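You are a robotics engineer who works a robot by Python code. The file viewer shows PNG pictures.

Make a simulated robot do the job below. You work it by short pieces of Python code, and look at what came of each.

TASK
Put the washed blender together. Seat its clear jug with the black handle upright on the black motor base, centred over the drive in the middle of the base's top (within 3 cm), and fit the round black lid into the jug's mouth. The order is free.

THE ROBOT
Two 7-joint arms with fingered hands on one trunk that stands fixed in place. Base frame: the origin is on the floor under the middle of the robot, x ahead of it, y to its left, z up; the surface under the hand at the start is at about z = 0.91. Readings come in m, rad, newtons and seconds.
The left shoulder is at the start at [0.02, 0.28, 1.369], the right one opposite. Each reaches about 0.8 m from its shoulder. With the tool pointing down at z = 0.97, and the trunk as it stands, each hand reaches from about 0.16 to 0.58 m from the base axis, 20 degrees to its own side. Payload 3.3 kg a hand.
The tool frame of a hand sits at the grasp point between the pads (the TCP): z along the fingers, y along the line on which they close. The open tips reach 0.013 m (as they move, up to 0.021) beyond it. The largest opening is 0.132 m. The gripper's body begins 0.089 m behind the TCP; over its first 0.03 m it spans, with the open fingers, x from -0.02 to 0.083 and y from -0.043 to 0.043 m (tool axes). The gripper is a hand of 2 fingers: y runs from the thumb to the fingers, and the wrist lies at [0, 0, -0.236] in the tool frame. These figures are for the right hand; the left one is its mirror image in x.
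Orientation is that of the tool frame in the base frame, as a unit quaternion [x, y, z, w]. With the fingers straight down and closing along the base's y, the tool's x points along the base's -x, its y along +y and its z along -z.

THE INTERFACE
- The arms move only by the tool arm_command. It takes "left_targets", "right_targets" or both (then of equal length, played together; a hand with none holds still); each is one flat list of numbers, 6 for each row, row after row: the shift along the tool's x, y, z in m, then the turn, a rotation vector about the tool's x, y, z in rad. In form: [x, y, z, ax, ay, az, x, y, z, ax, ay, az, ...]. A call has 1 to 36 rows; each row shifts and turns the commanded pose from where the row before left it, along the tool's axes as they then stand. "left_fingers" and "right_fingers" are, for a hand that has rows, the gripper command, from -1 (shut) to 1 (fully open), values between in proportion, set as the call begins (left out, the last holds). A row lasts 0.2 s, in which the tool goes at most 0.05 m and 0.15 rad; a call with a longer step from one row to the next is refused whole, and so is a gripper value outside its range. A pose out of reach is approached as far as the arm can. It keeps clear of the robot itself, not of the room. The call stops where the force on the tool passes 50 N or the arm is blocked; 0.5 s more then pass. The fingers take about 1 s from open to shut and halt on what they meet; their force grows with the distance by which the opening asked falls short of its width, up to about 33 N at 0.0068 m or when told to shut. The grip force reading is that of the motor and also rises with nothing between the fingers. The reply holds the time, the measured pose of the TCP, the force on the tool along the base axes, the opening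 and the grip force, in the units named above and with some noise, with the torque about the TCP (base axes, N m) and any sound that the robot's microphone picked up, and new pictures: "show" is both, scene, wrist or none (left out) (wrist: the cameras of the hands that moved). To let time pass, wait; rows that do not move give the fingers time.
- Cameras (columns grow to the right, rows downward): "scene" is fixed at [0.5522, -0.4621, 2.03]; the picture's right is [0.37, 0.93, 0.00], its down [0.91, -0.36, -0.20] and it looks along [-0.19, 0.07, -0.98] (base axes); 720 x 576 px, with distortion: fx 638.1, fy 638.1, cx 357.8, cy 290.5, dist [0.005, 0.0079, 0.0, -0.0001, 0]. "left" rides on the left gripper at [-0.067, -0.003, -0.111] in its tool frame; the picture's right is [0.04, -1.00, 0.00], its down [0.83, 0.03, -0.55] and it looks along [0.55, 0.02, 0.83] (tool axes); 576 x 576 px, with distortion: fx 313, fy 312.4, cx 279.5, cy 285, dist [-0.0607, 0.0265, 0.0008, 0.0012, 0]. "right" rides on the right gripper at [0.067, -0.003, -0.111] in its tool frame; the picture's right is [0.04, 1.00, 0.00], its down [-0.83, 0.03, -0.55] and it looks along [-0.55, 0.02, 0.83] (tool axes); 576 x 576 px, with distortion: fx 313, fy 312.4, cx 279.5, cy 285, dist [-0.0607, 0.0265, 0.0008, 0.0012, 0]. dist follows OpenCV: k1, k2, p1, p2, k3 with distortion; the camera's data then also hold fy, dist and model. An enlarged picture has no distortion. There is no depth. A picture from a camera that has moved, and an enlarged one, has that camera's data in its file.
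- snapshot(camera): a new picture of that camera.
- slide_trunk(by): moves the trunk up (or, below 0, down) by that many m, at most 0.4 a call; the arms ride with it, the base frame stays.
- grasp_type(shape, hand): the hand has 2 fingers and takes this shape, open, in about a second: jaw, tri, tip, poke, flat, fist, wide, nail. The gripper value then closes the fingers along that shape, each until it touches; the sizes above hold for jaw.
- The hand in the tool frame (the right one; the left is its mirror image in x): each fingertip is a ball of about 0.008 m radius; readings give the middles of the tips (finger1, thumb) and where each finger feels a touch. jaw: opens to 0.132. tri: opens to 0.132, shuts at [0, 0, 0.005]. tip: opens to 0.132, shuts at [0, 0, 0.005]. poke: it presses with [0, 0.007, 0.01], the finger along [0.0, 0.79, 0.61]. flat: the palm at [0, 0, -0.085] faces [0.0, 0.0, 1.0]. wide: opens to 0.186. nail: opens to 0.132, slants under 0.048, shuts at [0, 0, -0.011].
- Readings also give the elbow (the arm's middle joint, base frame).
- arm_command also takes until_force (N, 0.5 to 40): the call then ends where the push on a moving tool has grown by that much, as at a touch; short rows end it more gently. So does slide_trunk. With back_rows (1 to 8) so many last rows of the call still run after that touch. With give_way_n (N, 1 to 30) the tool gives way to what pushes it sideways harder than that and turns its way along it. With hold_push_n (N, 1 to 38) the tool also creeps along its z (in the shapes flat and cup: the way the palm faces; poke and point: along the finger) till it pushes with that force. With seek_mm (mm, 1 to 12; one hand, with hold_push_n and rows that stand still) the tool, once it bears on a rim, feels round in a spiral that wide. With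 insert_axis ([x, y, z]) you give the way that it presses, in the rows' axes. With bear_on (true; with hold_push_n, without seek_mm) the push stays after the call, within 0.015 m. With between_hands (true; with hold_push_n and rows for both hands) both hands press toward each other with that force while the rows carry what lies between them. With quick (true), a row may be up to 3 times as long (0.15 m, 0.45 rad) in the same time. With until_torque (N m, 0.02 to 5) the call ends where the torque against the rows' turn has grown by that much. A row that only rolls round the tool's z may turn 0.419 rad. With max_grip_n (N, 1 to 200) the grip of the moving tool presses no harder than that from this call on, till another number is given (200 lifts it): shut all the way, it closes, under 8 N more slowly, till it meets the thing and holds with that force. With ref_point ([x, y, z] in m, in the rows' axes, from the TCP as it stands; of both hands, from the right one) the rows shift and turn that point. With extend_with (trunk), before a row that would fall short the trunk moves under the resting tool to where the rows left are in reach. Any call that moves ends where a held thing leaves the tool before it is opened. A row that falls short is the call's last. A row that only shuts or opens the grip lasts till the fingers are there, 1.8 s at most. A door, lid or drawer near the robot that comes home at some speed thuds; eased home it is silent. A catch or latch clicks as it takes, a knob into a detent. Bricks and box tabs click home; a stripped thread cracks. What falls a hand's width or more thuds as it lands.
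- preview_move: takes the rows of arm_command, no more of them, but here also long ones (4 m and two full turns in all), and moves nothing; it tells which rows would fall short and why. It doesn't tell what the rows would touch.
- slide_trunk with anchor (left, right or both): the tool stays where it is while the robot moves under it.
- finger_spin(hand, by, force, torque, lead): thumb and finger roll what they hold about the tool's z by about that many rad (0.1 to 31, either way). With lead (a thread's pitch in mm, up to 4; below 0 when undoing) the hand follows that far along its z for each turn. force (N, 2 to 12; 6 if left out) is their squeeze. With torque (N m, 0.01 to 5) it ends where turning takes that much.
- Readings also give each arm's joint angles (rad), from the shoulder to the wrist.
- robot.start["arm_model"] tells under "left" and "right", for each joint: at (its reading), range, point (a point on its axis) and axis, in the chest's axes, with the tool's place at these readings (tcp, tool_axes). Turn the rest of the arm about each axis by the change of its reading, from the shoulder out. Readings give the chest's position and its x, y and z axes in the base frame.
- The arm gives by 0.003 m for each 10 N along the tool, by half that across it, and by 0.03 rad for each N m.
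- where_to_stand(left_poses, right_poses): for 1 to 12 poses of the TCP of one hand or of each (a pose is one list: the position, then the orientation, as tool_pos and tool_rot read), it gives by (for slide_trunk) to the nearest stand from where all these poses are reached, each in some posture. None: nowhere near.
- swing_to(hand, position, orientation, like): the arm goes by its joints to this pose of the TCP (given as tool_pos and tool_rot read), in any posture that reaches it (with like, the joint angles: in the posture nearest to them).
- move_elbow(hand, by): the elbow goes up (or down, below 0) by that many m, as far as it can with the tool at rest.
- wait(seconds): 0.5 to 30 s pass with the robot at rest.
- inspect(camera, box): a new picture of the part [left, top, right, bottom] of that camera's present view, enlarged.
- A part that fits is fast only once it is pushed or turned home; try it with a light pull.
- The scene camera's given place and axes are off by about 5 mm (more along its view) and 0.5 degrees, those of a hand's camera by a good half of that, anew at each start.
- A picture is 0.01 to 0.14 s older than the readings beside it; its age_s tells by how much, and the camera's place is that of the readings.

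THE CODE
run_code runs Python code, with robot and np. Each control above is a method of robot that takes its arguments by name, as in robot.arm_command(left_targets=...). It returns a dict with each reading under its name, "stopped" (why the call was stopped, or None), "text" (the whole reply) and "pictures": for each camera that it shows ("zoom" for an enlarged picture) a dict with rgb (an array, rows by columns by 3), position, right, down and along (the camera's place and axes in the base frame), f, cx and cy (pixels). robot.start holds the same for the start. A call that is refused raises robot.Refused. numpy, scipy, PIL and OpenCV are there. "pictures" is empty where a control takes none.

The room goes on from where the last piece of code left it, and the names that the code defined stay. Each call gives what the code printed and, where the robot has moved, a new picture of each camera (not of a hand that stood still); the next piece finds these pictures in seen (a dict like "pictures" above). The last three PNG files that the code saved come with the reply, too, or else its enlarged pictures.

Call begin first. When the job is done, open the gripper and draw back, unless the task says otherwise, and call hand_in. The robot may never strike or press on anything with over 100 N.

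Request:
begin()

```text
The code runs in /workdir/runs/start0.
clock: 0.0
left_tool_pos: [0.3467, -0.0046, 1.2849]
left_tool_rot: [0.0, 1.0, 0.001, 0.0]
left_force: [0.9, 0.1, 0.1]
left_ft_torque: [0.0, 0.03, 0.02]
left_gripper_width: 0.1319
left_grip_force: 0.2
left_shape: jaw
left_fingertips: [[-0.0004, 0.0737, 0.0053], [0.0007, -0.0747, 0.0049]]
left_joint angles: [2.588, -0.267, -2.175, 1.386, -0.756, 1.107, -1.314]
left_elbow: [0.1785, 0.1813, 1.5948]
right_tool_pos: [0.327, -0.3815, 1.2584]
right_tool_rot: [0.0, 1.0, 0.0, -0.001]
right_force: [-0.7, 0.2, -0.2]
right_ft_torque: [0.01, 0.0, -0.01]
right_gripper_width: 0.1316
right_grip_force: 0.0
right_shape: jaw
right_fingertips: [[-0.0002, 0.0738, 0.0051], [0.0003, -0.0744, 0.0047]]
right_joint angles: [-0.318, 2.456, 0.506, 1.965, -1.194, 0.752, 0.923]
right_elbow: [0.1185, -0.4516, 1.5842]
trunk travel left (down, up): [-0.65, 0.111]
chest position: [0.0044, -0.0033, 1.3679]
chest axes: [[1.0, 0.0, -0.0049], [0.0, 1.0, 0.0019], [0.0049, -0.0019, 1.0]]
at 0 s; pictures: scene, right, left
```

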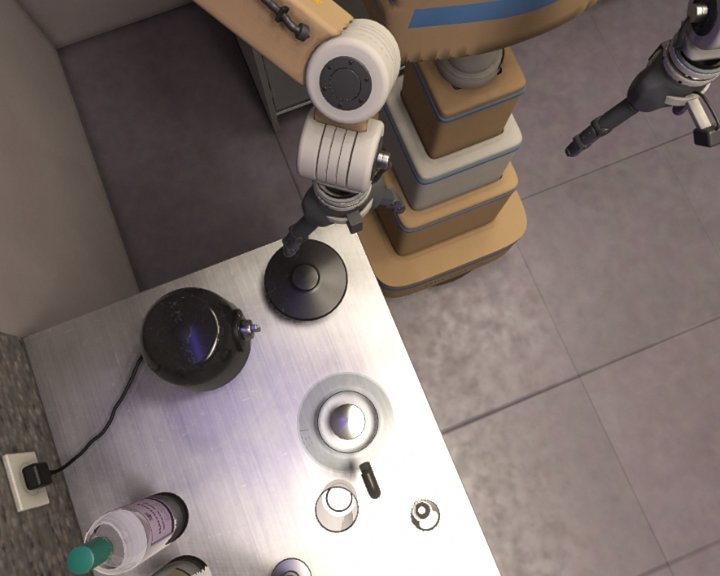

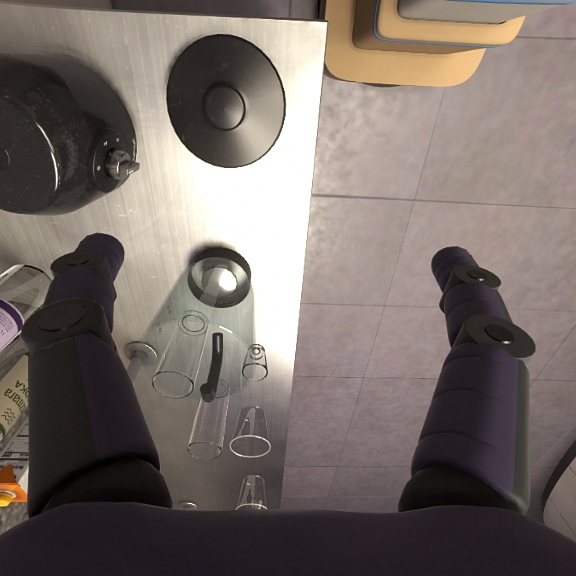

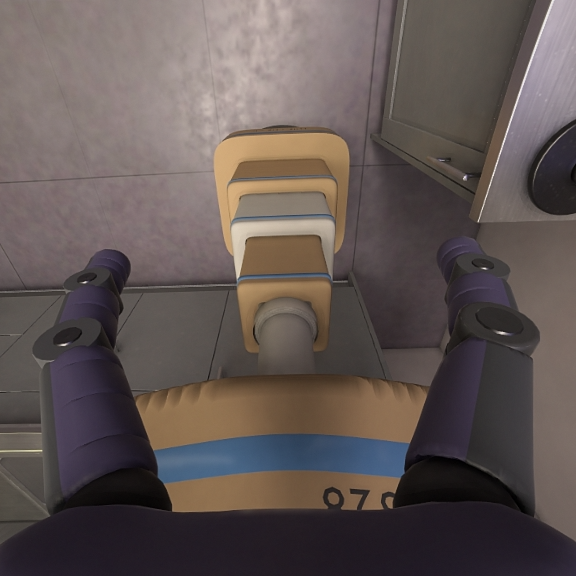

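```python
import numpy as np, cv2, json
from PIL import Image
print(robot.start.keys())
for k,v in robot.start['pictures'].items():
    print(k,{a:b for a,b in v.items() if a!='rgb'})
print(robot.start['arm_model'])
r1=robot.inspect(camera='scene',box=[260,350,460,550])
r2=robot.inspect(camera='scene',box=[130,220,360,420])
r3=robot.inspect(camera='right',box=[110,230,310,480])
print(r3['text'])
```

```text
dict_keys(['stopped', 'text', 'clock', 'left_tool_pos', 'left_tool_rot', 'left_force', 'left_ft_torque', 'left_gripper_width', 'left_grip_force', 'left_shape', 'left_fingertips', 'left_joint angles', 'left_elbow', 'right_tool_pos', 'right_tool_rot', 'right_force', 'right_ft_torque', 'right_gripper_width', 'right_grip_force', 'right_shape', 'right_fingertips', 'right_joint angles', 'right_elbow', 'trunk travel left (down, up)', 'chest position', 'chest axes', 'pictures', 'arm_model'])
scene {'position': array([ 0.5522, -0.4621,  2.03  ]), 'right': array([0.3716, 0.9284, 0.    ]), 'down': array([ 0.9095, -0.364 , -0.2008]), 'along': array([-0.1864,  0.0746, -0.9796]), 'f': 638.1, 'cx': 357.8, 'cy': 290.5, 'fy': 638.1, 'dist': array([ 0.005 ,  0.0079,  0.    , -0.0001,  0.    ]), 'model': 'radial', 'age_s': 0.042}
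right {'position': array([ 0.2606, -0.3836,  1.3703]), 'right': array([-0.041 ,  0.9992,  0.    ]), 'down': array([0.8333, 0.0341, 0.5517]), 'along': array([ 0.5512,  0.0226, -0.8341]), 'f': 313.0, 'cx': 279.5, 'cy': 285.0, 'fy': 312.4, 'dist': array([-0.0607,  0.0265,  0.0008,  0.0012,  0.    ]), 'model': 'radial', 'age_s': 0.033}
left {'position': array([ 0.4144, -0.0095,  1.3955]), 'right': array([-4.190e-02, -9.992e-01, -3.000e-04]), 'down': array([-0.8319,  0.0348,  0.5538]), 'along': array([-0.5533,  0.0235, -0.8326]), 'f': 313.0, 'cx': 279.5, 'cy': 285.0, 'fy': 312.4, 'dist': array([-0.0607,  0.0265,  0.0008,  0.0012,  0.    ]), 'model': 'radial', 'age_s': 0.047}
{'left': {'at': [2.58815, -0.26616, -2.17503, 1.38597, -0.75643, 1.10567, -1.31511], 'range': [[-1.15192, 2.96706], [-0.40143, 2.56563], [-2.56563, 2.56563], [0.03491, 2.51327], [-1.46608, 1.46608], [-2.00713, 2.00713], [-3.00197, 3.00197]], 'point': [[0.0161, 0.2168, 0.0005], [0.0161, 0.2829, 0.0004], [0.0601, 0.26, 0.0723], [0.1735, 0.1843, 0.2264], [0.2762, 0.0169, 0.1883], [0.3376, 0.0008, 0.157], [0.338, 0.0006, 0.102]], 'axis': [[0.0, -1.0, 0.0019], [-0.8523, 0.001, 0.5231], [-0.5047, 0.2614, -0.8228], [0.7795, 0.5475, -0.3042], [-0.4279, 0.111, -0.897], [0.253, 0.9675, -0.001], [-0.0066, 0.0028, 1.0]], 'slides': [False, False, False, False, False, False, False], 'tcp': [0.3392, 0.0001, -0.0794], 'tool_axes': [[-1.0, 0.0001, -0.0066], [0.0001, 1.0, -0.0028], [0.0066, -0.0028, -1.0]]}, 'right': {'at': [-0.31835, 2.45603, 0.50597, 1.96472, -1.19468, 0.75189, 0.92276], 'range': [[-1.15192, 2.96706], [-0.40143, 2.56563], [-2.56563, 2.56563], [0.03491, 2.51327], [-1.46608, 1.46608], [-2.00713, 2.00713], [-3.00197, 3.00197]], 'point': [[0.0161, -0.2115, 0.0014], [0.0161, -0.2776, 0.0015], [0.037, -0.3327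, 0.0659], [0.1122, -0.4509, 0.2167], [0.2798, -0.3467, 0.1837], [0.3187, -0.376, 0.1324], [0.319, -0.3762, 0.0774]], 'axis': [[0.0, -1.0, 0.0019], [-0.9506, 0.0006, 0.3103], [0.2402, -0.6317, 0.7371], [-0.2889, 0.6784, 0.6755], [0.5774, -0.4393, 0.6882], [0.604, 0.797, 0.0019], [0.0067, -0.0027, -1.0]], 'slides': [False, False, False, False, False, False, False], 'tcp': [0.3202, -0.3767, -0.104], 'tool_axes': [[-1.0, 0.0005, -0.0067], [0.0005, 1.0, -0.0027], [0.0067, -0.0027, -1.0]]}}
2.24 times; it has an f, cx and cy of its own
at 0 s; pictures: 002_zoom.png, 003_zoom.png, 004_zoom.png
```

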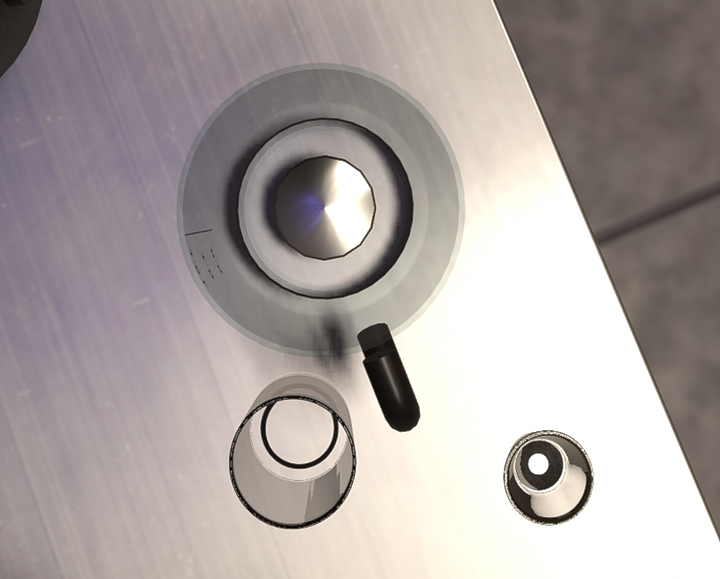

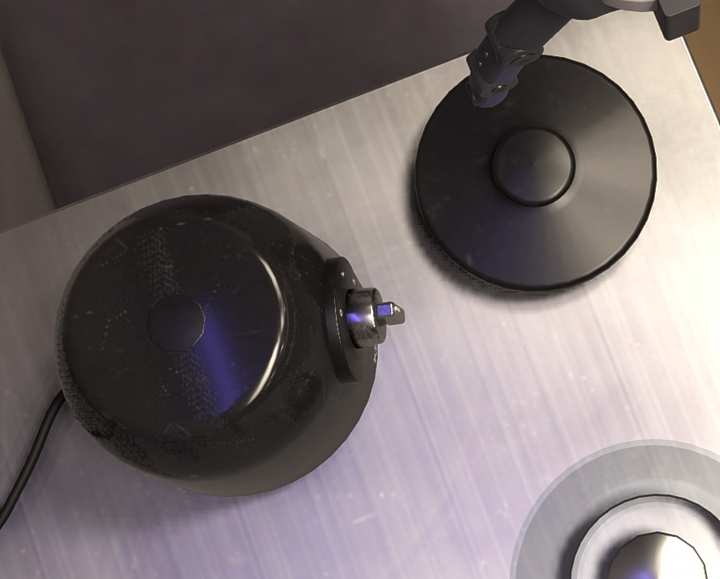

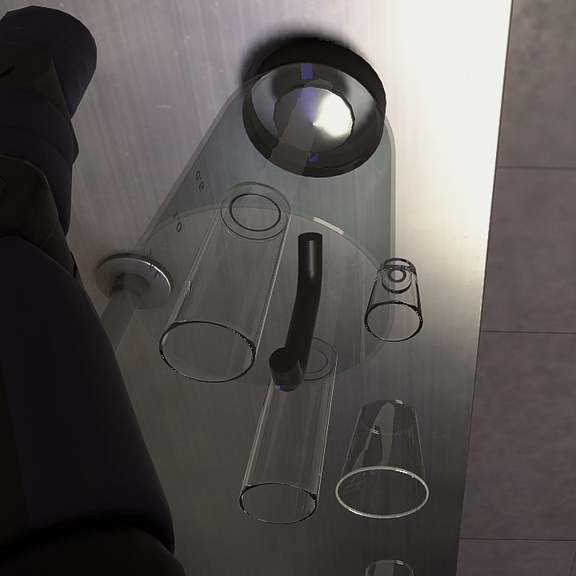

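```python
from scipy.spatial.transform import Rotation as Rot
from scipy.optimize import least_squares
np.set_printoptions(precision=4,suppress=True)
def ray(p,u,v):
    fy=p.get('fy',p['f'])
    K=np.array([[p['f'],0,p['cx']],[0,fy,p['cy']],[0,0,1.]])
    d=p.get('dist',None)
    if d is None: x,y=(u-p['cx'])/p['f'],(v-p['cy'])/fy
    else: x,y=cv2.undistortPoints(np.array([[[u,v]]],float),K,np.array(d,float))[0,0]
    r=np.array(p['along'])+x*np.array(p['right'])+y*np.array(p['down'])
    return np.array(p['position']),r/np.linalg.norm(r)
def onz(p,u,v,z):
    o,r=ray(p,u,v); return o+r*(z-o[2])/r[2]
def proj(p,P):
    P=np.atleast_2d(P)-np.array(p['position'])
    c=np.stack([P@p['right'],P@p['down'],P@p['along']],1)
    fy=p.get('fy',p['f'])
    K=np.array([[p['f'],0,p['cx']],[0,fy,p['cy']],[0,0,1.]])
    d=p.get('dist',None)
    d=np.zeros(5) if d is None else np.array(d,float)
    return cv2.projectPoints(c,np.zeros(3),np.zeros(3),K,d)[0][:,0]
def tri(obs):
    A=np.zeros((3,3));b=np.zeros(3)
    for p,u,v in obs:
        o,r=ray(p,u,v);M=np.eye(3)-np.outer(r,r);A+=M;b+=M@o
    X=np.linalg.solve(A,b)
    return X,[ (proj(p,X)[0]-[u,v]).round(1) for p,u,v in obs]
z1=r1['pictures']['zoom'];z2=r2['pictures']['zoom'];z3=r3['pictures']['zoom']
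print({a:b for a,b in z1.items() if a!='rgb'})
S0=robot.start['pictures']['scene'];R0=robot.start['pictures']['right'];L0=robot.start['pictures']['left']
print('blade tip',tri([(z1,326,207),(z3,314,124)]))
print('handle top end',tri([(z1,405,422),(z3,286,382)]))
print('table corner',tri([(S0,358,229),(R0,327,21)]))
r4=robot.inspect(camera='right',box=[150,15,310,175]);z4=r4['pictures']['zoom']
r5=robot.inspect(camera='right',box=[0,40,180,220]);z5=r5['pictures']['zoom']
r6=robot.inspect(camera='left',box=[436,100,576,240]);z6=r6['pictures']['zoom']
```

```text
{'position': array([ 0.5522, -0.4621,  2.03  ]), 'right': array([0.3716, 0.9284, 0.    ]), 'down': array([ 0.9095, -0.364 , -0.2008]), 'along': array([-0.1864,  0.0746, -0.9796]), 'f': 1848.6, 'cx': 353.6, 'cy': -172.5, 'age_s': 0.042}
blade tip (array([ 0.5474, -0.4743,  0.9391]), [array([ 4.9, -0.5]), array([-3.8, -1. ])])
handle top end (array([ 0.6585, -0.4759,  1.0796]), [array([ 2.8, -0.4]), array([-2.1, -0.4])])
table corner (array([ 0.1618, -0.3045,  0.6615]), [array([ 0.4, -0.1]), array([-0.5, -0. ])])
at 0 s; pictures: 005_zoom.png, 006_zoom.png, 007_zoom.png
```

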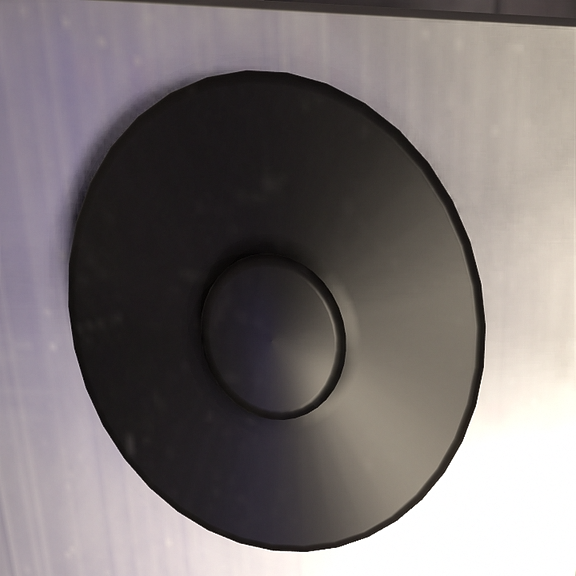

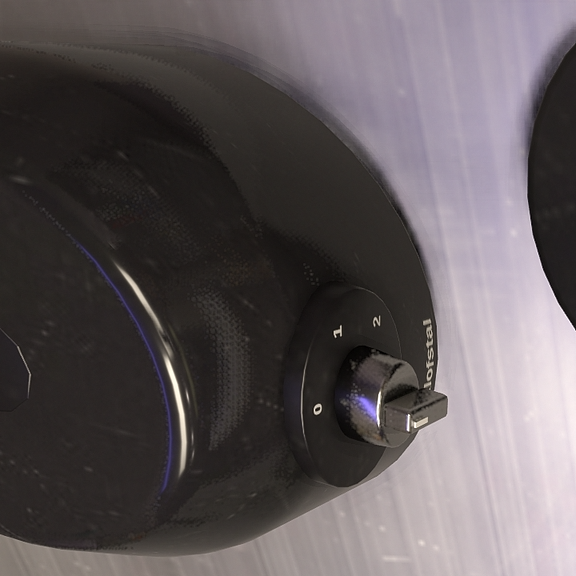

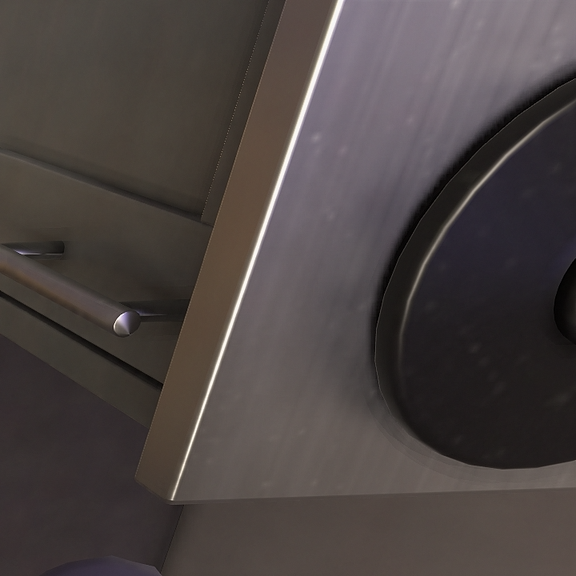

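```python
last=dict(robot.start)
def upd(r):
    global last
    for k,v in r.items():
        if k not in('pictures',): last[k]=v
    return r
def pose(h):
    return np.array(last[h+'_tool_pos'],float),Rot.from_quat(last[h+'_tool_rot'])
def mkrows(p0,R0,p1,R1,step=0.03,astep=0.1,n=None):
    dv=(R0.inv()*R1).as_rotvec()
    if n is None: n=int(max(1,np.ceil(np.linalg.norm(p1-p0)/step),np.ceil(np.linalg.norm(dv)/astep)))
    rows=[];R=R0
    for i in range(n):
        rows.append(list(R.inv().apply((p1-p0)/n))+list(dv/n))
        R=R*Rot.from_rotvec(dv/n)
    return rows
def flat(rows): return [float(x) for r in rows for x in r]
def axesR(z,x):
    z=np.array(z,float);z/=np.linalg.norm(z);x=np.array(x,float);x-=z*(x@z);x/=np.linalg.norm(x)
    return Rot.from_matrix(np.stack([x,np.cross(z,x),z],1))
def st(h):
    p,R=pose(h)
    print(h,'pos',p,'z',R.as_matrix()[:,2],'x',R.as_matrix()[:,0],'F',last[h+'_force'],'T',last[h+'_ft_torque'],'w',last[h+'_gripper_width'],'gf',last[h+'_grip_force'],'\n  q',last[h+'_joint angles'],'elb',last[h+'_elbow'],'stop',last.get('stopped'))
def go(h,p1,R1=None,step=0.03,astep=0.1,fing=None,hold=0,quiet=False,**kw):
    p0,R0=pose(h)
    if R1 is None:R1=R0
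    rows=mkrows(p0,R0,np.array(p1,float),R1,step,astep)+[[0]*6]*hold
    r=None
    for i in range(0,len(rows),36):
        a={h+'_targets':flat(rows[i:i+36])}
        if fing is not None:a[h+'_fingers']=fing
        r=upd(robot.arm_command(**a,**kw))
        if r['stopped']:break
    if not quiet: st(h)
    return r
def prev(h,wps):
    p0,R0=pose(h);rows=[]
    for p1,R1 in wps:
        rows+=mkrows(p0,R0,np.array(p1,float),R1,0.06,0.25);p0,R0=np.array(p1,float),R1
    r=robot.preview_move(**{h+'_targets':flat(rows)});print(len(rows),r['text']);return r
print('corner',tri([(z6,173,499),(R0,327,21)]))
print('knob',tri([(z2,533,165),(z4,272,337)]))
RL=axesR([0.25,-1,-0.0],[0,0,-1])
prev('left',[([0.36,-0.15,1.15],RL)])
```

```text
corner (array([ 0.2003, -0.3331,  0.9087]), [array([-5.4,  9.5]), array([-1.7,  4.3])])
knob (array([ 0.2877, -0.4535,  0.9325]), [array([4.8, 0.6]), array([-7.6, -4.6])])
8 left hand would fall short: row 7, 8 (row 7: joint 3, 7 at its end (1 is at the shoulder); short by 0.006 m and 0.07 rad; another posture of the arm reaches the last pose; with extend_with the robot looks for a place from which the rows are in reach)
left fingertips at the last pose, as now bent (base frame): [[0.432, -0.136, 1.152], [0.287, -0.172, 1.152]]
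at 0 s; pictures: scene
```

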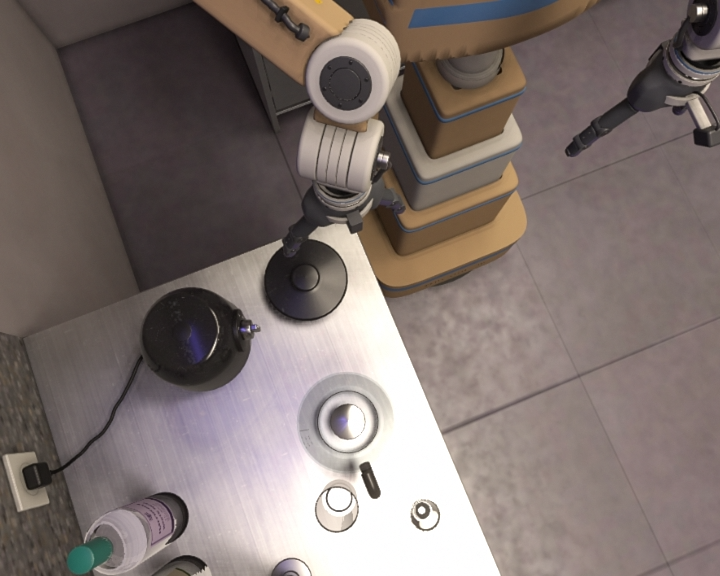

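```python
RL=axesR([0.2,-1,-0.0],[0,0,-1])
print(robot.where_to_stand(left_poses=[[0.38,-0.16,1.08]+list(RL.as_quat())])['text'])
try:
    r=upd(robot.swing_to(hand='left',position=[0.38,-0.16,1.08],orientation=[float(x) for x in RL.as_quat()]))
    st('left')
except robot.Refused as e: print(e)
```

```text
by: -0.1
left pos [ 0.3805 -0.1606  1.0785] z [ 0.1962 -0.9806 -0.0029] x [ 0.0007  0.0031 -1.    ] F [0.1, -0.1, 0.3] T [0.03, 0.0, 0.01] w 0.1319 gf 0.1 
  q [0.714, 0.18, -1.396, 1.347, -0.028, 0.274, 2.29] elb [0.2137, 0.3075, 1.1519] stop None
at 4 s; pictures: scene, left
```

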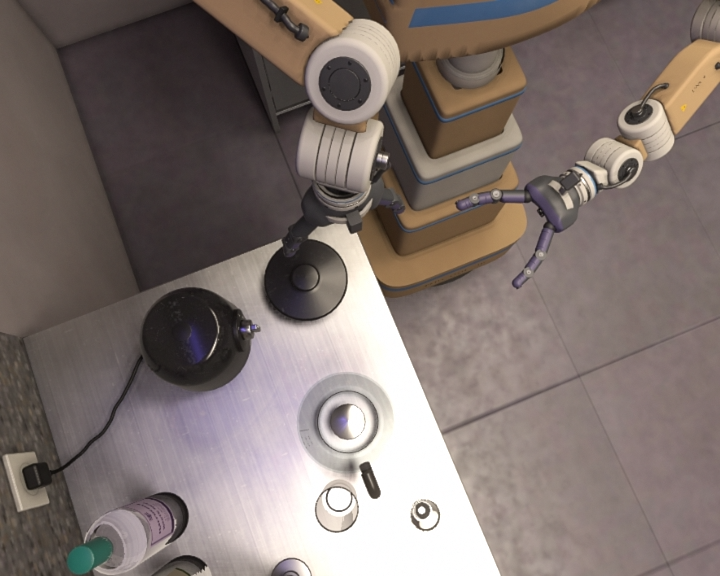

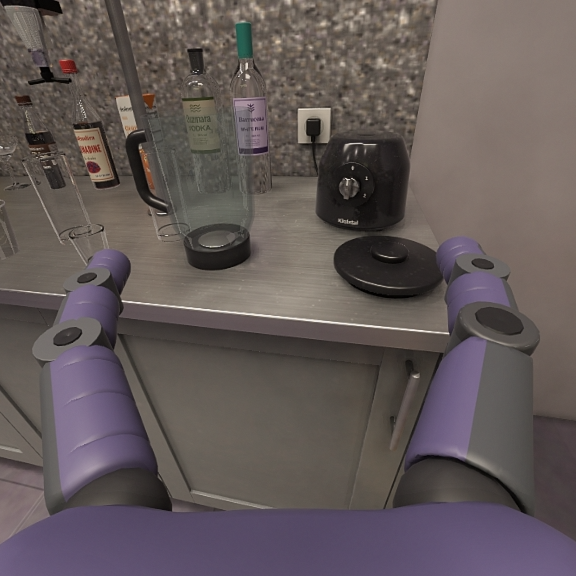

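```python
L1=seen['left'];S1=seen['scene']
a1=robot.inspect(camera='left',box=[100,80,300,280])['pictures']['zoom']
a2=robot.inspect(camera='left',box=[305,120,425,240])['pictures']['zoom']
a3=robot.inspect(camera='left',box=[328,205,448,325])['pictures']['zoom']
for a in(a1,a2,a3):print({k:b for k,b in a.items() if k!='rgb'})
```

```text
{'position': array([ 0.3576, -0.0538,  1.1464]), 'right': array([-0.9798, -0.1955, -0.0417]), 'down': array([-0.0744,  0.5505, -0.8315]), 'along': array([ 0.1855, -0.8116, -0.554 ]), 'f': 867.0, 'cx': 517.0, 'cy': 589.7, 'age_s': 0.046}
{'position': array([ 0.3576, -0.0538,  1.1464]), 'right': array([-0.9798, -0.1955, -0.0417]), 'down': array([-0.0744,  0.5505, -0.8315]), 'along': array([ 0.1855, -0.8116, -0.554 ]), 'f': 1449.5, 'cx': -115.9, 'cy': 785.1, 'age_s': 0.046}
{'position': array([ 0.3576, -0.0538,  1.1464]), 'right': array([-0.9798, -0.1955, -0.0417]), 'down': array([-0.0744,  0.5505, -0.8315]), 'along': array([ 0.1855, -0.8116, -0.554 ]), 'f': 1466.7, 'cx': -227.5, 'cy': 384.1, 'age_s': 0.046}
at 4 s; pictures: 013_zoom.png, 014_zoom.png, 015_zoom.png
```

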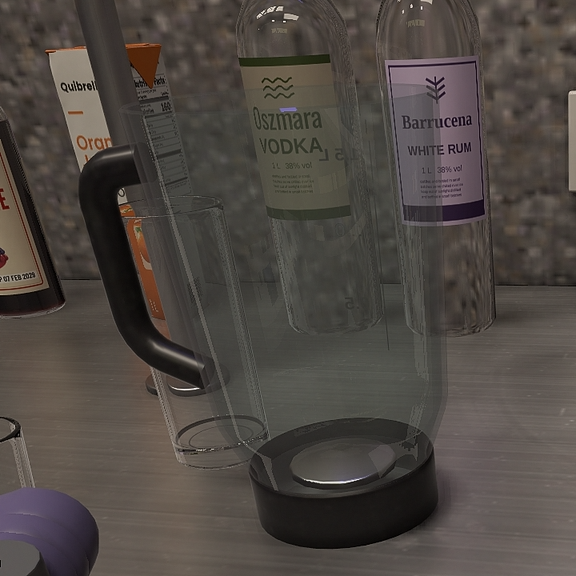

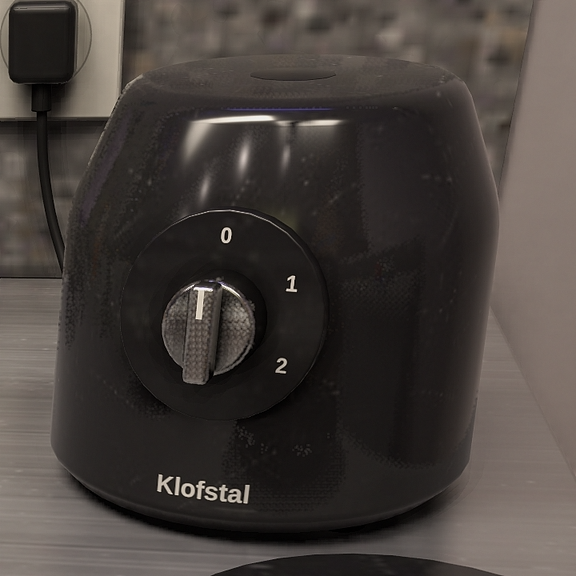

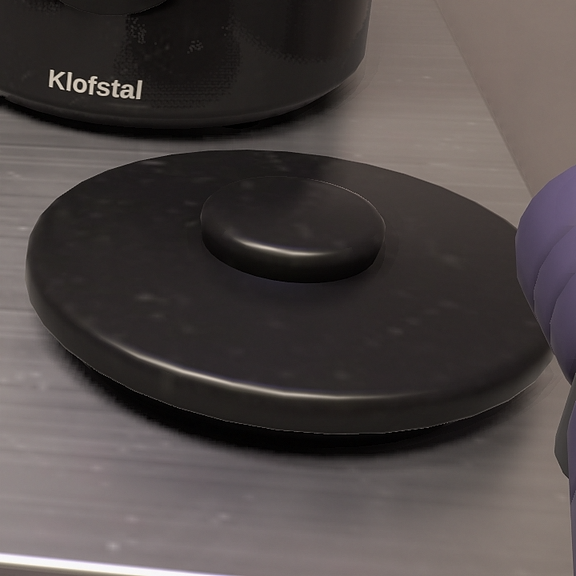

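```python
print('drive',tri([(z2,176,321),(a2,294,72)]))
print('knob top',tri([(z2,533,165),(z4,272,337),(a3,293,212)]))
print('corner',tri([(z6,173,499),(R0,327,21)]))
print('dial tip',tri([(z2,403,313),(z5,445,405),(a2,198,335)]))
print('blade',tri([(z1,326,207),(z3,314,124),(a1,344,456)]))
def fitcirc(obs,x0):
    # obs: list of (pic,[(u,v)..]); horizontal circle cx,cy,z,r
    def res(x):
        o=[]
        for p,pts in obs:
            t=np.linspace(0,2*np.pi,1441)
            uv=proj(p,np.stack([x[0]+x[3]*np.cos(t),x[1]+x[3]*np.sin(t),x[2]+0*t],1))
            d=np.linalg.norm(np.array(p['position'])-x[:3])
            for q in pts:
                i=np.argmin(np.linalg.norm(uv[:-1]-q,axis=1));tn=uv[i+1]-uv[i];n=np.array([-tn[1],tn[0]])/np.linalg.norm(tn)
                o.append((np.array(q)-uv[i])@n*d/p['f'])
        return np.array(o)
    s=least_squares(res,np.array(x0,float),diff_step=1e-4);return s.x,(res(s.x)*1000).round(1)
print('rim',fitcirc([(z1,[(177,208),(465,208),(321,63),(321,356)]),(z3,[(250,207),(340,228),(392,300),(131,290)]),(a1,[(445,93),(400,85),(288,110),(122,112)])],[.545,-.478,1.12,.07]))
print('collar top',fitcirc([(z1,[(237,208),(413,208),(325,117),(325,298)]),(z3,[(243,115),(386,122),(314,176),(310,63)]),(a1,[(248,475),(435,450),(345,418),(345,498)])],[.545,-.478,.94,.05]))
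print('lid',fitcirc([(z2,[(415,175),(657,172),(536,291),(545,55)]),(z4,[(69,295),(485,340),(260,71),(300,551)]),(a3,[(26,262),(270,150),(330,420)])],[.288,-.454,.92,.07]))
print('knob',fitcirc([(z2,[(491,167),(575,167),(533,126),(533,207)]),(z4,[(202,325),(346,345),(265,254),(280,419)]),(a3,[(201,222),(385,232),(290,176)])],[.288,-.454,.93,.025]))
def overlay(p,circs,name,pts=()):
    im=np.ascontiguousarray(p['rgb']).copy()
    for c in circs:
        t=np.linspace(0,2*np.pi,73)
        uv=proj(p,np.stack([c[0]+c[3]*np.cos(t),c[1]+c[3]*np.sin(t),c[2]+0*t],1))
        for q in uv: cv2.circle(im,(int(round(q[0])),int(round(q[1]))),1,(255,0,0),-1)
    for P in pts:
        q=proj(p,P)[0];cv2.drawMarker(im,(int(round(q[0])),int(round(q[1]))),(0,255,0),cv2.MARKER_CROSS,10,1)
    Image.fromarray(im).save(name)
im=a1['rgb'].astype(float);im=np.clip((im-30)*2.5,0,255).astype(np.uint8);Image.fromarray(im).resize((1000,1000)).save('a1e.png')
```

```text
drive (array([ 0.3275, -0.6618,  1.0628]), [array([0.4, 1.3]), array([ 2.1, -0.4])])
knob top (array([ 0.2902, -0.4529,  0.9465]), [array([ 5.4, -1.2]), array([-11.6,   6.3]), array([8.9, 3.7])])
corner (array([ 0.2003, -0.3331,  0.9087]), [array([-5.4,  9.5]), array([-1.7,  4.3])])
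dial tip (array([ 0.3531, -0.5509,  0.9953]), [array([ 6.4, -4.7]), array([-14.7,  12.2]), array([ 7.5, 10. ])])
blade (array([ 0.5479, -0.4739,  0.9412]), [array([5.8, 0.1]), array([-3.8,  1.1]), array([3.6, 1.3])])
rim (array([ 0.5468, -0.4719,  1.1175,  0.0698]), array([ 4.6, -4.9, -2.1,  1.6, -0.1,  3.6,  0.9, -5.7,  0.3,  1.2, -2.1,
        2. ]))
collar top (array([ 0.5477, -0.4735,  0.9414,  0.0515]), array([ 3.6, -5.1, -0.2, -0.2, -2.4,  4. , -3.3,  0.3,  3.8, -2.1,  2.8,
       -0.7]))
lid (array([ 0.2902, -0.4519,  0.9288,  0.0747]), array([ 2.9, -4.5,  0.3, -2. , -4.1,  3. ,  0.7, -1.6,  2.8,  3.8,  1.2]))
knob (array([ 0.2905, -0.4522,  0.9435,  0.0254]), array([ 4.2, -4.3, -0.8,  0.8, -4.7,  3.9,  1.3, -1.8,  2.3, -2.4,  3.5]))
at 4 s; pictures: a1e.png
```

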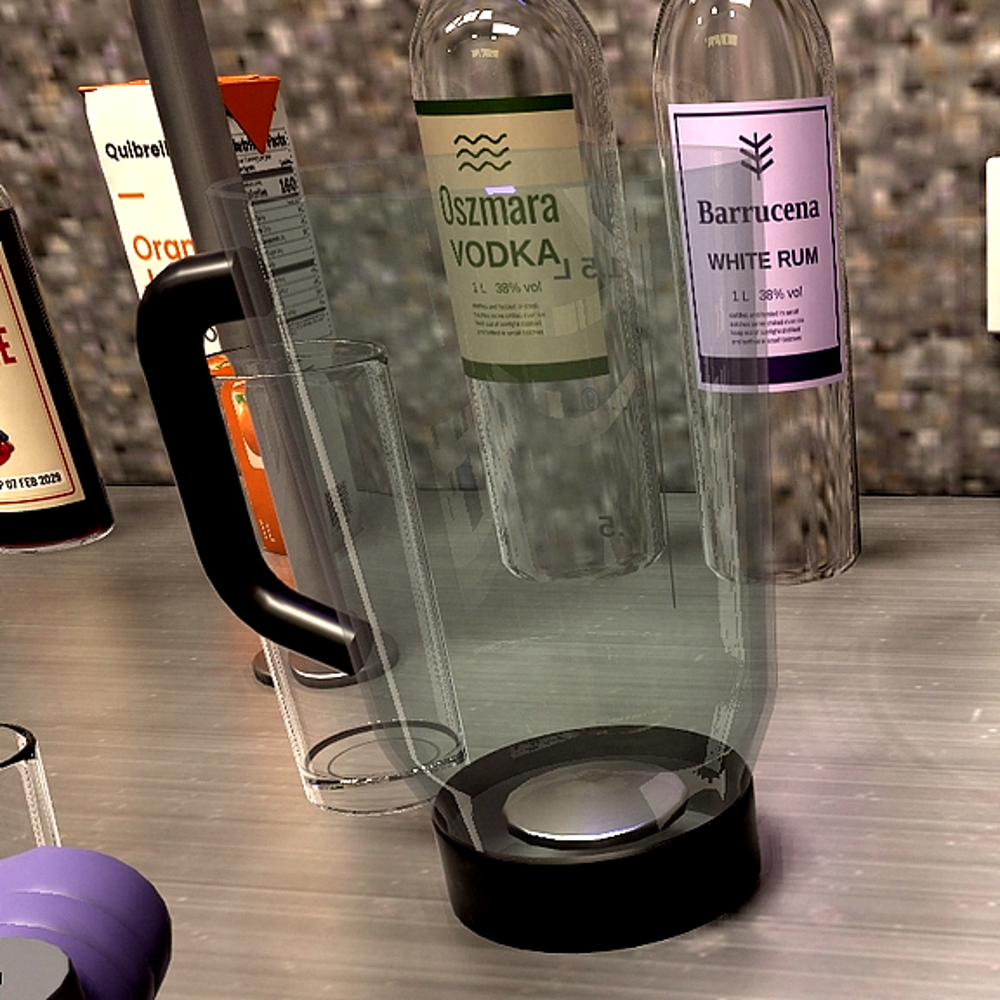

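```python
AM=robot.start['arm_model']
def fk(h,q,chest=None,full=False):
    m=AM[h];R=np.eye(3);t=np.zeros(3);pts=[]
    for i in range(7):
        p=np.array(m['point'][i]);a=np.array(m['axis'][i]);a=a/np.linalg.norm(a)
        pts.append(R@p+t)
        Ri=Rot.from_rotvec(a*(q[i]-m['at'][i])).as_matrix()
        t=t+R@(p-Ri@p);R=R@Ri
    P=R@np.array(m['tcp'])+t;A=R@np.array(m['tool_axes']).T
    C=np.array(last['chest axes']).T;c=np.array(last['chest position']) if chest is None else np.array(chest)
    if full:return C@P+c,C@A,[C@p+c for p in pts]
    return C@P+c,C@A
print(fk('left',last['left_joint angles']),pose('left')[0],pose('left')[1].as_matrix())
def ik(h,p,R,q0,chest=None,wq=0.002):
    rg=np.array(AM[h]['range']);mid=rg.mean(1);hw=(rg[:,1]-rg[:,0])/2
    def res(q):
        P,A=fk(h,q,chest)
        return np.r_[(P-p),0.3*Rot.from_matrix(A.T@R.as_matrix()).as_rotvec(),wq*((q-mid)/hw)**3]
    s=least_squares(res,np.clip(q0,rg[:,0]+.01,rg[:,1]-.01),bounds=(rg[:,0],rg[:,1]),max_nfev=60)
    return s.x,np.linalg.norm(res(s.x)[:6]),np.min(np.minimum(s.x-rg[:,0],rg[:,1]-s.x))
def sideR(az,pitch=0,up=1):
    a=np.radians(az);t=np.radians(pitch)
    return axesR([np.cos(a)*np.cos(t),np.sin(a)*np.cos(t),-np.sin(t)],[0,0,up])
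rng=np.random.default_rng(0);rg=np.array(AM['right']['range'])
for up in(1,-1):
  for nm,p,R in[('pre',[0.435,-0.425,1.07],sideR(-22,5,up)),('grasp',[0.547,-0.473,1.07],sideR(-22,5,up)),('place',[0.328,-0.662,1.225],sideR(-55,5,up))]:
    sols=[]
    for k in range(10):
        q,e,m=ik('right',np.array(p),R,rng.uniform(rg[:,0],rg[:,1]))
        if e<0.002 and not any(np.abs(q-s).max()<0.4 for s in sols):
            sols.append(q);print(up,nm,q.round(2),round(m,2),fk('right',q,full=True)[2][3])
```

```text
(array([ 0.3787, -0.1592,  1.0812]), array([[ 0.0037,  0.9809,  0.1945],
       [ 0.0004,  0.1945, -0.9809],
       [-1.    ,  0.0037,  0.0003]])) [ 0.3805 -0.1606  1.0785] [[ 0.0007  0.9806  0.1962]
 [ 0.0031  0.1962 -0.9806]
 [-1.      0.0013 -0.0029]]
1 pre [-0.31  0.36 -0.24  2.    0.7  -0.27  1.75] 0.52 [-0.038  -0.3759  1.1001]
1 pre [ 1.31  0.77 -2.32  1.97 -1.07 -2.01 -1.27] 0.0 [ 0.2303 -0.4686  1.2929]
1 grasp [ 0.11  0.54 -0.39  1.57  0.64 -0.36  2.07] 0.83 [ 0.0728 -0.4209  1.1192]
1 grasp [ 0.28  0.76 -0.84  1.53  0.87 -0.5   2.31] 0.59 [ 0.1001 -0.4643  1.1575]
1 place [ 0.91 -0.29  1.72  2.28 -0.7  -0.85  1.08] 0.11 [ 0.2432 -0.2226  1.1891]
1 place [ 2.19  0.55  2.34  2.27  0.95 -1.63 -2.12] 0.22 [ 0.2261 -0.4498  1.4905]
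1 place [-0.12  0.25  0.54  2.28  0.61 -0.85  1.42] 0.23 [ 0.0107 -0.3653  1.0906]
-1 pre [ 1.31  0.77 -2.33  1.97 -1.06 -2.    1.87] 0.0 [ 0.2311 -0.4681  1.2938]
-1 pre [-0.3   0.4  -0.29  1.99  0.76 -0.29 -1.37] 0.52 [-0.034  -0.3864  1.1032]
-1 grasp [ 0.43  0.84 -1.13  1.51  0.98 -0.59 -0.7 ] 0.49 [ 0.1194 -0.479   1.18  ]
-1 grasp [ 0.1   0.52 -0.36  1.57  0.62 -0.35 -1.1 ] 0.85 [ 0.0713 -0.4165  1.1165]
-1 place [-0.17  0.33  0.47  2.28  0.72 -0.86 -1.69] 0.24 [-0.0014 -0.3868  1.0987]
-1 place [-0.19  1.9  -0.44  2.28 -0.76 -1.62  1.46] 0.24 [ 0.0617 -0.5594  1.4457]
at 4 s; pictures: none, as the robot has not moved
```

```python
qc=np.array(last['right_joint angles'])
for p,az in[([0.45,-0.40,1.27],-15),([0.42,-0.38,1.3],-10)]:
    q,e,m=ik('right',np.array(p),sideR(az,5),np.array([-0.1,0.5,-0.24,2.,0.7,-0.27,1.75]))
    print(q,e,m)
    for s in np.linspace(0,1,9):
        P,A,pts=fk('right',qc+(q-qc)*s,full=True)
        print(round(s,2),P,A[:,2],'elb',pts[3],'wr',pts[5])
```

```text
[ 0.0189  0.107   0.2325  2.5133  0.0356 -1.071   1.642 ] 0.0028285461193106563 4.440892098500626e-16
0.0 [ 0.3238 -0.3801  1.2618] [ 0.0006  0.0005 -1.    ] elb [ 0.1175 -0.4544  1.5839] wr [ 0.3237 -0.3801  1.4983]
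0.12 [ 0.3634 -0.3752  1.2367] [ 0.2369  0.2061 -0.9494] elb [ 0.0921 -0.5149  1.5289] wr [ 0.3074 -0.4239  1.4612]
0.25 [ 0.4044 -0.3573  1.2315] [ 0.4803  0.3827 -0.7893] elb [ 0.0679 -0.5549  1.4577] wr [ 0.2909 -0.4477  1.4182]
0.38 [ 0.4413 -0.3409  1.2489] [ 0.6989  0.473  -0.5365] elb [ 0.0483 -0.571   1.3766] wr [ 0.2762 -0.4528  1.3758]
0.5 [ 0.4681 -0.3389  1.2805] [ 0.8639  0.438  -0.2488] elb [ 0.0355 -0.5617  1.2933] wr [ 0.2639 -0.4425  1.3394]
0.62 [ 0.4806 -0.3554  1.3104] [ 0.9602  0.2793 -0.0085] elb [ 0.0304 -0.5278  1.2154] wr [ 0.2536 -0.4215  1.3125]
0.75 [ 0.4791 -0.383   1.3218] [0.9928 0.0494 0.1094] elb [ 0.0328 -0.4724  1.1503] wr [ 0.2444 -0.3948  1.296 ]
0.88 [ 0.4678 -0.4047  1.3062] [ 0.9842 -0.1614  0.0728] elb [ 0.0411 -0.4002  1.1043] wr [ 0.2352 -0.3667  1.289 ]
1.0 [ 0.4525 -0.4007  1.269 ] [ 0.9625 -0.2577 -0.0852] elb [ 0.0529 -0.3176  1.0818] wr [ 0.2249 -0.3399  1.2891]
[-0.0774  0.707   0.1232  2.5133  0.007  -1.0278  2.2796] 0.042392806293169515 4.440892098500626e-16
0.0 [ 0.3238 -0.3801  1.2618] [ 0.0006  0.0005 -1.    ] elb [ 0.1175 -0.4544  1.5839] wr [ 0.3237 -0.3801  1.4983]
0.12 [ 0.36   -0.3806  1.2358] [ 0.2064  0.1387 -0.9686] elb [ 0.099  -0.5015  1.5441] wr [ 0.3113 -0.4133  1.4648]
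0.25 [ 0.3966 -0.3678  1.2234] [ 0.4188  0.2749 -0.8655] elb [ 0.0805 -0.5377  1.4945] wr [ 0.2977 -0.4327  1.4281]
0.38 [ 0.4303 -0.351   1.2284] [ 0.6188  0.3722 -0.6918] elb [ 0.0635 -0.5612  1.4375] wr [ 0.2841 -0.4389  1.392 ]
0.5 [ 0.457  -0.3399  1.2483] [ 0.787   0.3973 -0.4721] elb [ 0.0492 -0.5709  1.376 ] wr [ 0.271  -0.4338  1.36  ]
0.62 [ 0.4736 -0.3413  1.2749] [ 0.9089  0.333  -0.2513] elb [ 0.0385 -0.5662  1.3132] wr [ 0.2588 -0.42    1.3344]
0.75 [ 0.4783 -0.356   1.2965] [ 0.9783  0.1895 -0.0838] elb [ 0.0319 -0.5474  1.2524] wr [ 0.2471 -0.4008  1.3164]
0.88 [ 0.4718 -0.3776  1.3026] [ 0.9999  0.0074 -0.0146] elb [ 0.0295 -0.5154  1.1969] wr [ 0.2354 -0.3794  1.3061]
1.0 [ 0.4566 -0.3942  1.2877] [ 0.9866 -0.1513 -0.0612] elb [ 0.0311 -0.4717  1.1496] wr [ 0.2234 -0.3585  1.3022]
at 4 s; pictures: none, as the robot has not moved
```

```python
p=np.array([0.485,-0.42,1.28]);R=sideR(-18,5)
q,e,m=ik('right',p,R,np.array([-0.1,0.6,-0.24,2.,0.5,-0.5,1.9]));print(q,e,m)
for s in np.linspace(0,1,7):
    P,A,pts=fk('right',qc+(q-qc)*s,full=True);print(round(s,2),P,A[:,2],'elb',pts[3])
r=upd(robot.swing_to(hand='right',position=p.tolist(),orientation=R.as_quat().tolist(),like=q.tolist()));st('right')
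```

```text
[ 0.1648  0.3975 -0.1015  2.3878  0.6586 -1.09    1.4264] 2.5628846355868523e-05 0.12544533922721302
0.0 [ 0.3238 -0.3801  1.2618] [ 0.0006  0.0005 -1.    ] elb [ 0.1175 -0.4544  1.5839]
0.17 [ 0.3943 -0.3655  1.2445] [ 0.3666  0.2822 -0.8866] elb [ 0.0836 -0.524   1.5184]
0.33 [ 0.4582 -0.3421  1.2757] [ 0.6988  0.4667 -0.5421] elb [ 0.0575 -0.5637  1.4302]
0.5 [ 0.4969 -0.349   1.3373] [ 0.9075  0.4095 -0.0936] elb [ 0.0453 -0.5687  1.3314]
0.67 [ 0.5042 -0.3947  1.3777] [0.9708 0.1119 0.2125] elb [ 0.0489 -0.5383  1.2362]
0.83 [ 0.494  -0.4395  1.3546] [ 0.9554 -0.2231  0.1939] elb [ 0.0664 -0.4762  1.1582]
1.0 [ 0.485 -0.42   1.28 ] [ 0.9475 -0.3079 -0.0871] elb [ 0.092  -0.39    1.1087]
right pos [ 0.4878 -0.4226  1.2781] z [ 0.9478 -0.3062 -0.0891] x [ 0.0839 -0.0304  0.996 ] F [0.3, 0.2, -0.4] T [-0.01, -0.01, 0.0] w 0.1317 gf 0.1 
  q [1.881, 1.114, -1.969, 2.391, -1.304, -1.48, -1.658] elb [0.1698, -0.5274, 1.4057] stop None
at 8 s; pictures: scene, right, left
```

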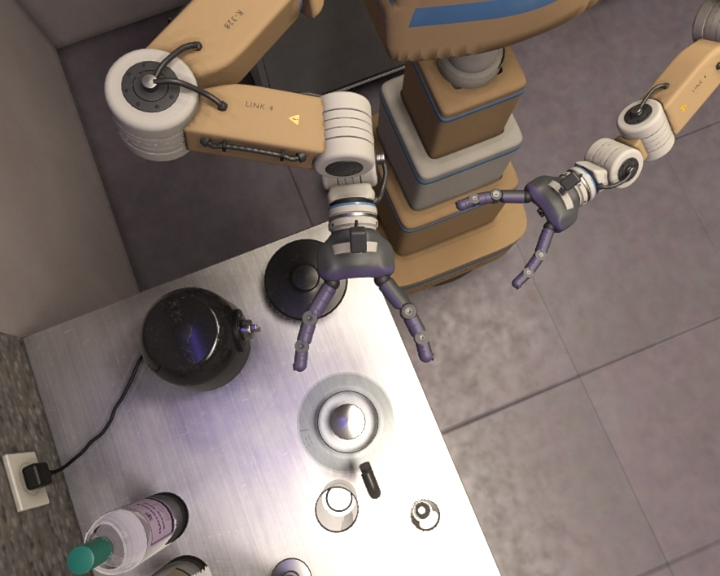

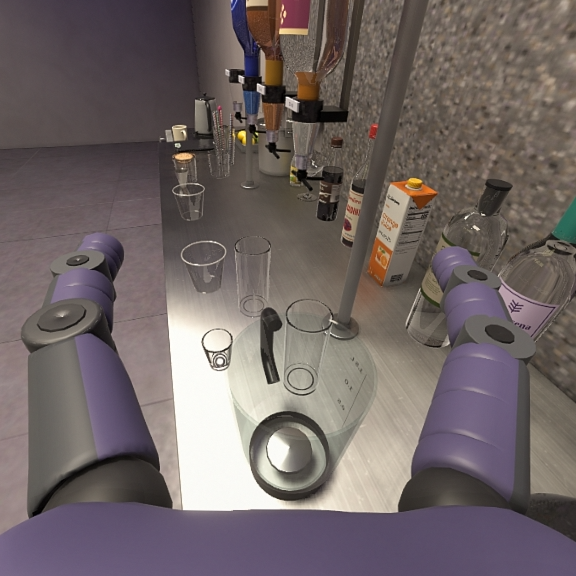

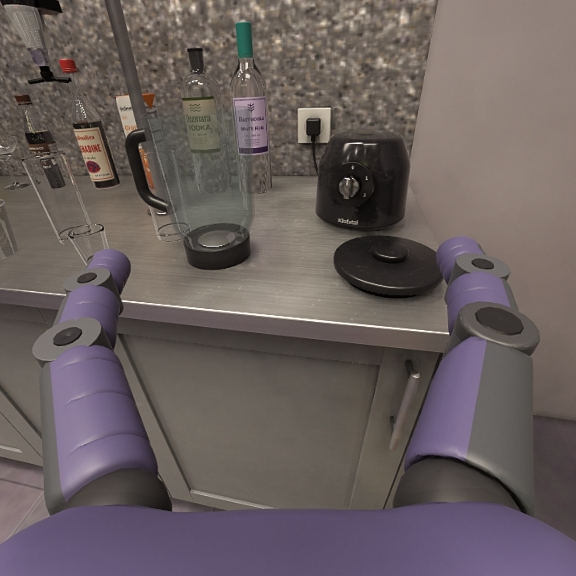

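```python
R1p=seen['right'];S2=seen['scene']
print(r['text'])
Rg=sideR(-22,3);Rp=sideR(-55,3)
prev('right',[([0.43,-0.425,1.2],Rg),([0.43,-0.425,1.07],Rg),([0.552,-0.475,1.07],Rg),([0.552,-0.475,1.26],Rg),([0.33,-0.665,1.26],Rp),([0.33,-0.665,1.22],Rp)])
b1=robot.inspect(camera='right',box=[190,290,410,510])['pictures']['zoom']
```

```text
clock: 8.0
left_tool_pos: [0.3802, -0.161, 1.0781]
left_tool_rot: [0.448, 0.547, -0.448, 0.547]
left_force: [0.3, -0.4, -0.3]
left_ft_torque: [0.02, 0.01, 0.02]
left_gripper_width: 0.1319
left_grip_force: 0.1
left_shape: jaw
left_fingertips: [[-0.0004, 0.0737, 0.0053], [0.0007, -0.0747, 0.0049]]
left_joint angles: [0.726, 0.18, -1.429, 1.34, 0.007, 0.278, 2.311]
left_elbow: [0.2183, 0.3043, 1.1549]
right_tool_pos: [0.4878, -0.4226, 1.2781]
right_tool_rot: [0.729, -0.116, 0.667, 0.104]
right_force: [0.3, 0.2, -0.4]
right_ft_torque: [-0.01, -0.01, 0.0]
right_gripper_width: 0.1317
right_grip_force: 0.1
right_shape: jaw
right_fingertips: [[-0.0002, 0.0738, 0.0051], [0.0003, -0.0744, 0.0047]]
right_joint angles: [1.881, 1.114, -1.969, 2.391, -1.304, -1.48, -1.658]
right_elbow: [0.1698, -0.5274, 1.4057]
trunk travel left (down, up): [-0.65, 0.111]
chest position: [0.0047, -0.0019, 1.3708]
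chest axes: [[1.0, 0.0, -0.005], [0.0, 1.0, 0.0017], [0.005, -0.0017, 1.0]]
18 right hand would fall short: row 8, 9, 10, 11, 12, 13 (row 8: joint 3, 5 at its end (1 is at the shoulder); short by 0.04 m and 0.0 rad; another posture of the arm reaches the last pose; with extend_with the robot looks for a place from which the rows are in reach)
right fingertips at the last pose, as now bent (base frame): [[0.269, -0.709, 1.222], [0.391, -0.624, 1.222]]
at 8 s; pictures: scene, 019_zoom.png
```

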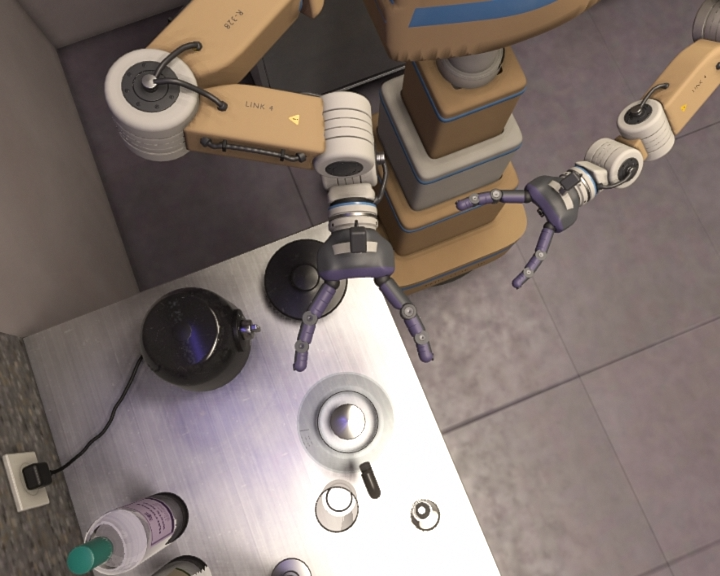

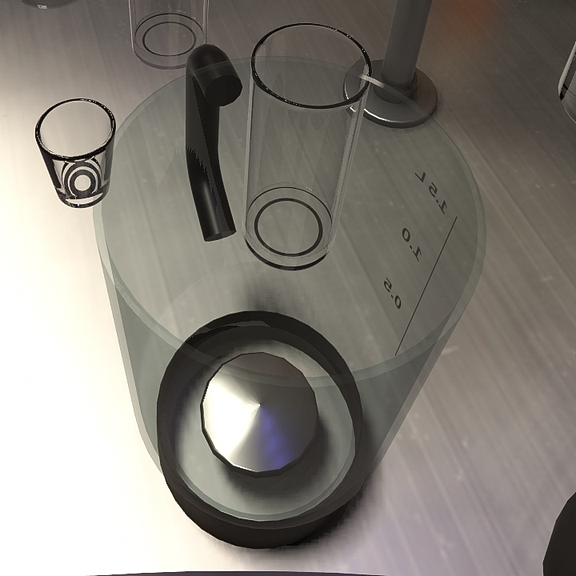

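```python
prev('right',[([0.60,-0.45,1.30],sideR(-15,5))])
go('right',[0.60,-0.45,1.30],sideR(-15,5))
r=upd(robot.move_elbow(hand='right',by=-0.25));st('right')
```

```text
2 right hand would fall short: row 1, 2 (row 1: joint 3, 5 at its end (1 is at the shoulder); short by 0.035 m and 0.017 rad; another posture of the arm reaches the last pose; with extend_with the robot looks for a place from which the rows are in reach)
right fingertips at the last pose, as now bent (base frame): [[0.583, -0.52, 1.302], [0.621, -0.377, 1.301]]
right pos [ 0.5095 -0.4281  1.2825] z [ 0.9501 -0.2996 -0.0871] x [ 0.0832 -0.0257  0.9962] F [0.5, 0.2, -0.9] T [0.01, 0.0, -0.06] w 0.1317 gf 0.0 
  q [2.208, 0.698, -2.56, 2.281, -1.475, -1.417, -0.96] elb [0.2202, -0.459, 1.4911] stop None
right pos [ 0.51   -0.4278  1.2826] z [ 0.9505 -0.2983 -0.0869] x [ 0.0835 -0.0242  0.9962] F [-0.8, -0.6, -0.1] T [0.0, 0.0, 0.02] w 0.1317 gf 0.0 
  q [2.204, 0.712, -2.543, 2.279, -1.47, -1.415, -0.986] elb [0.2229, -0.4582, 1.4843] stop None
at 10 s; pictures: scene, right
```

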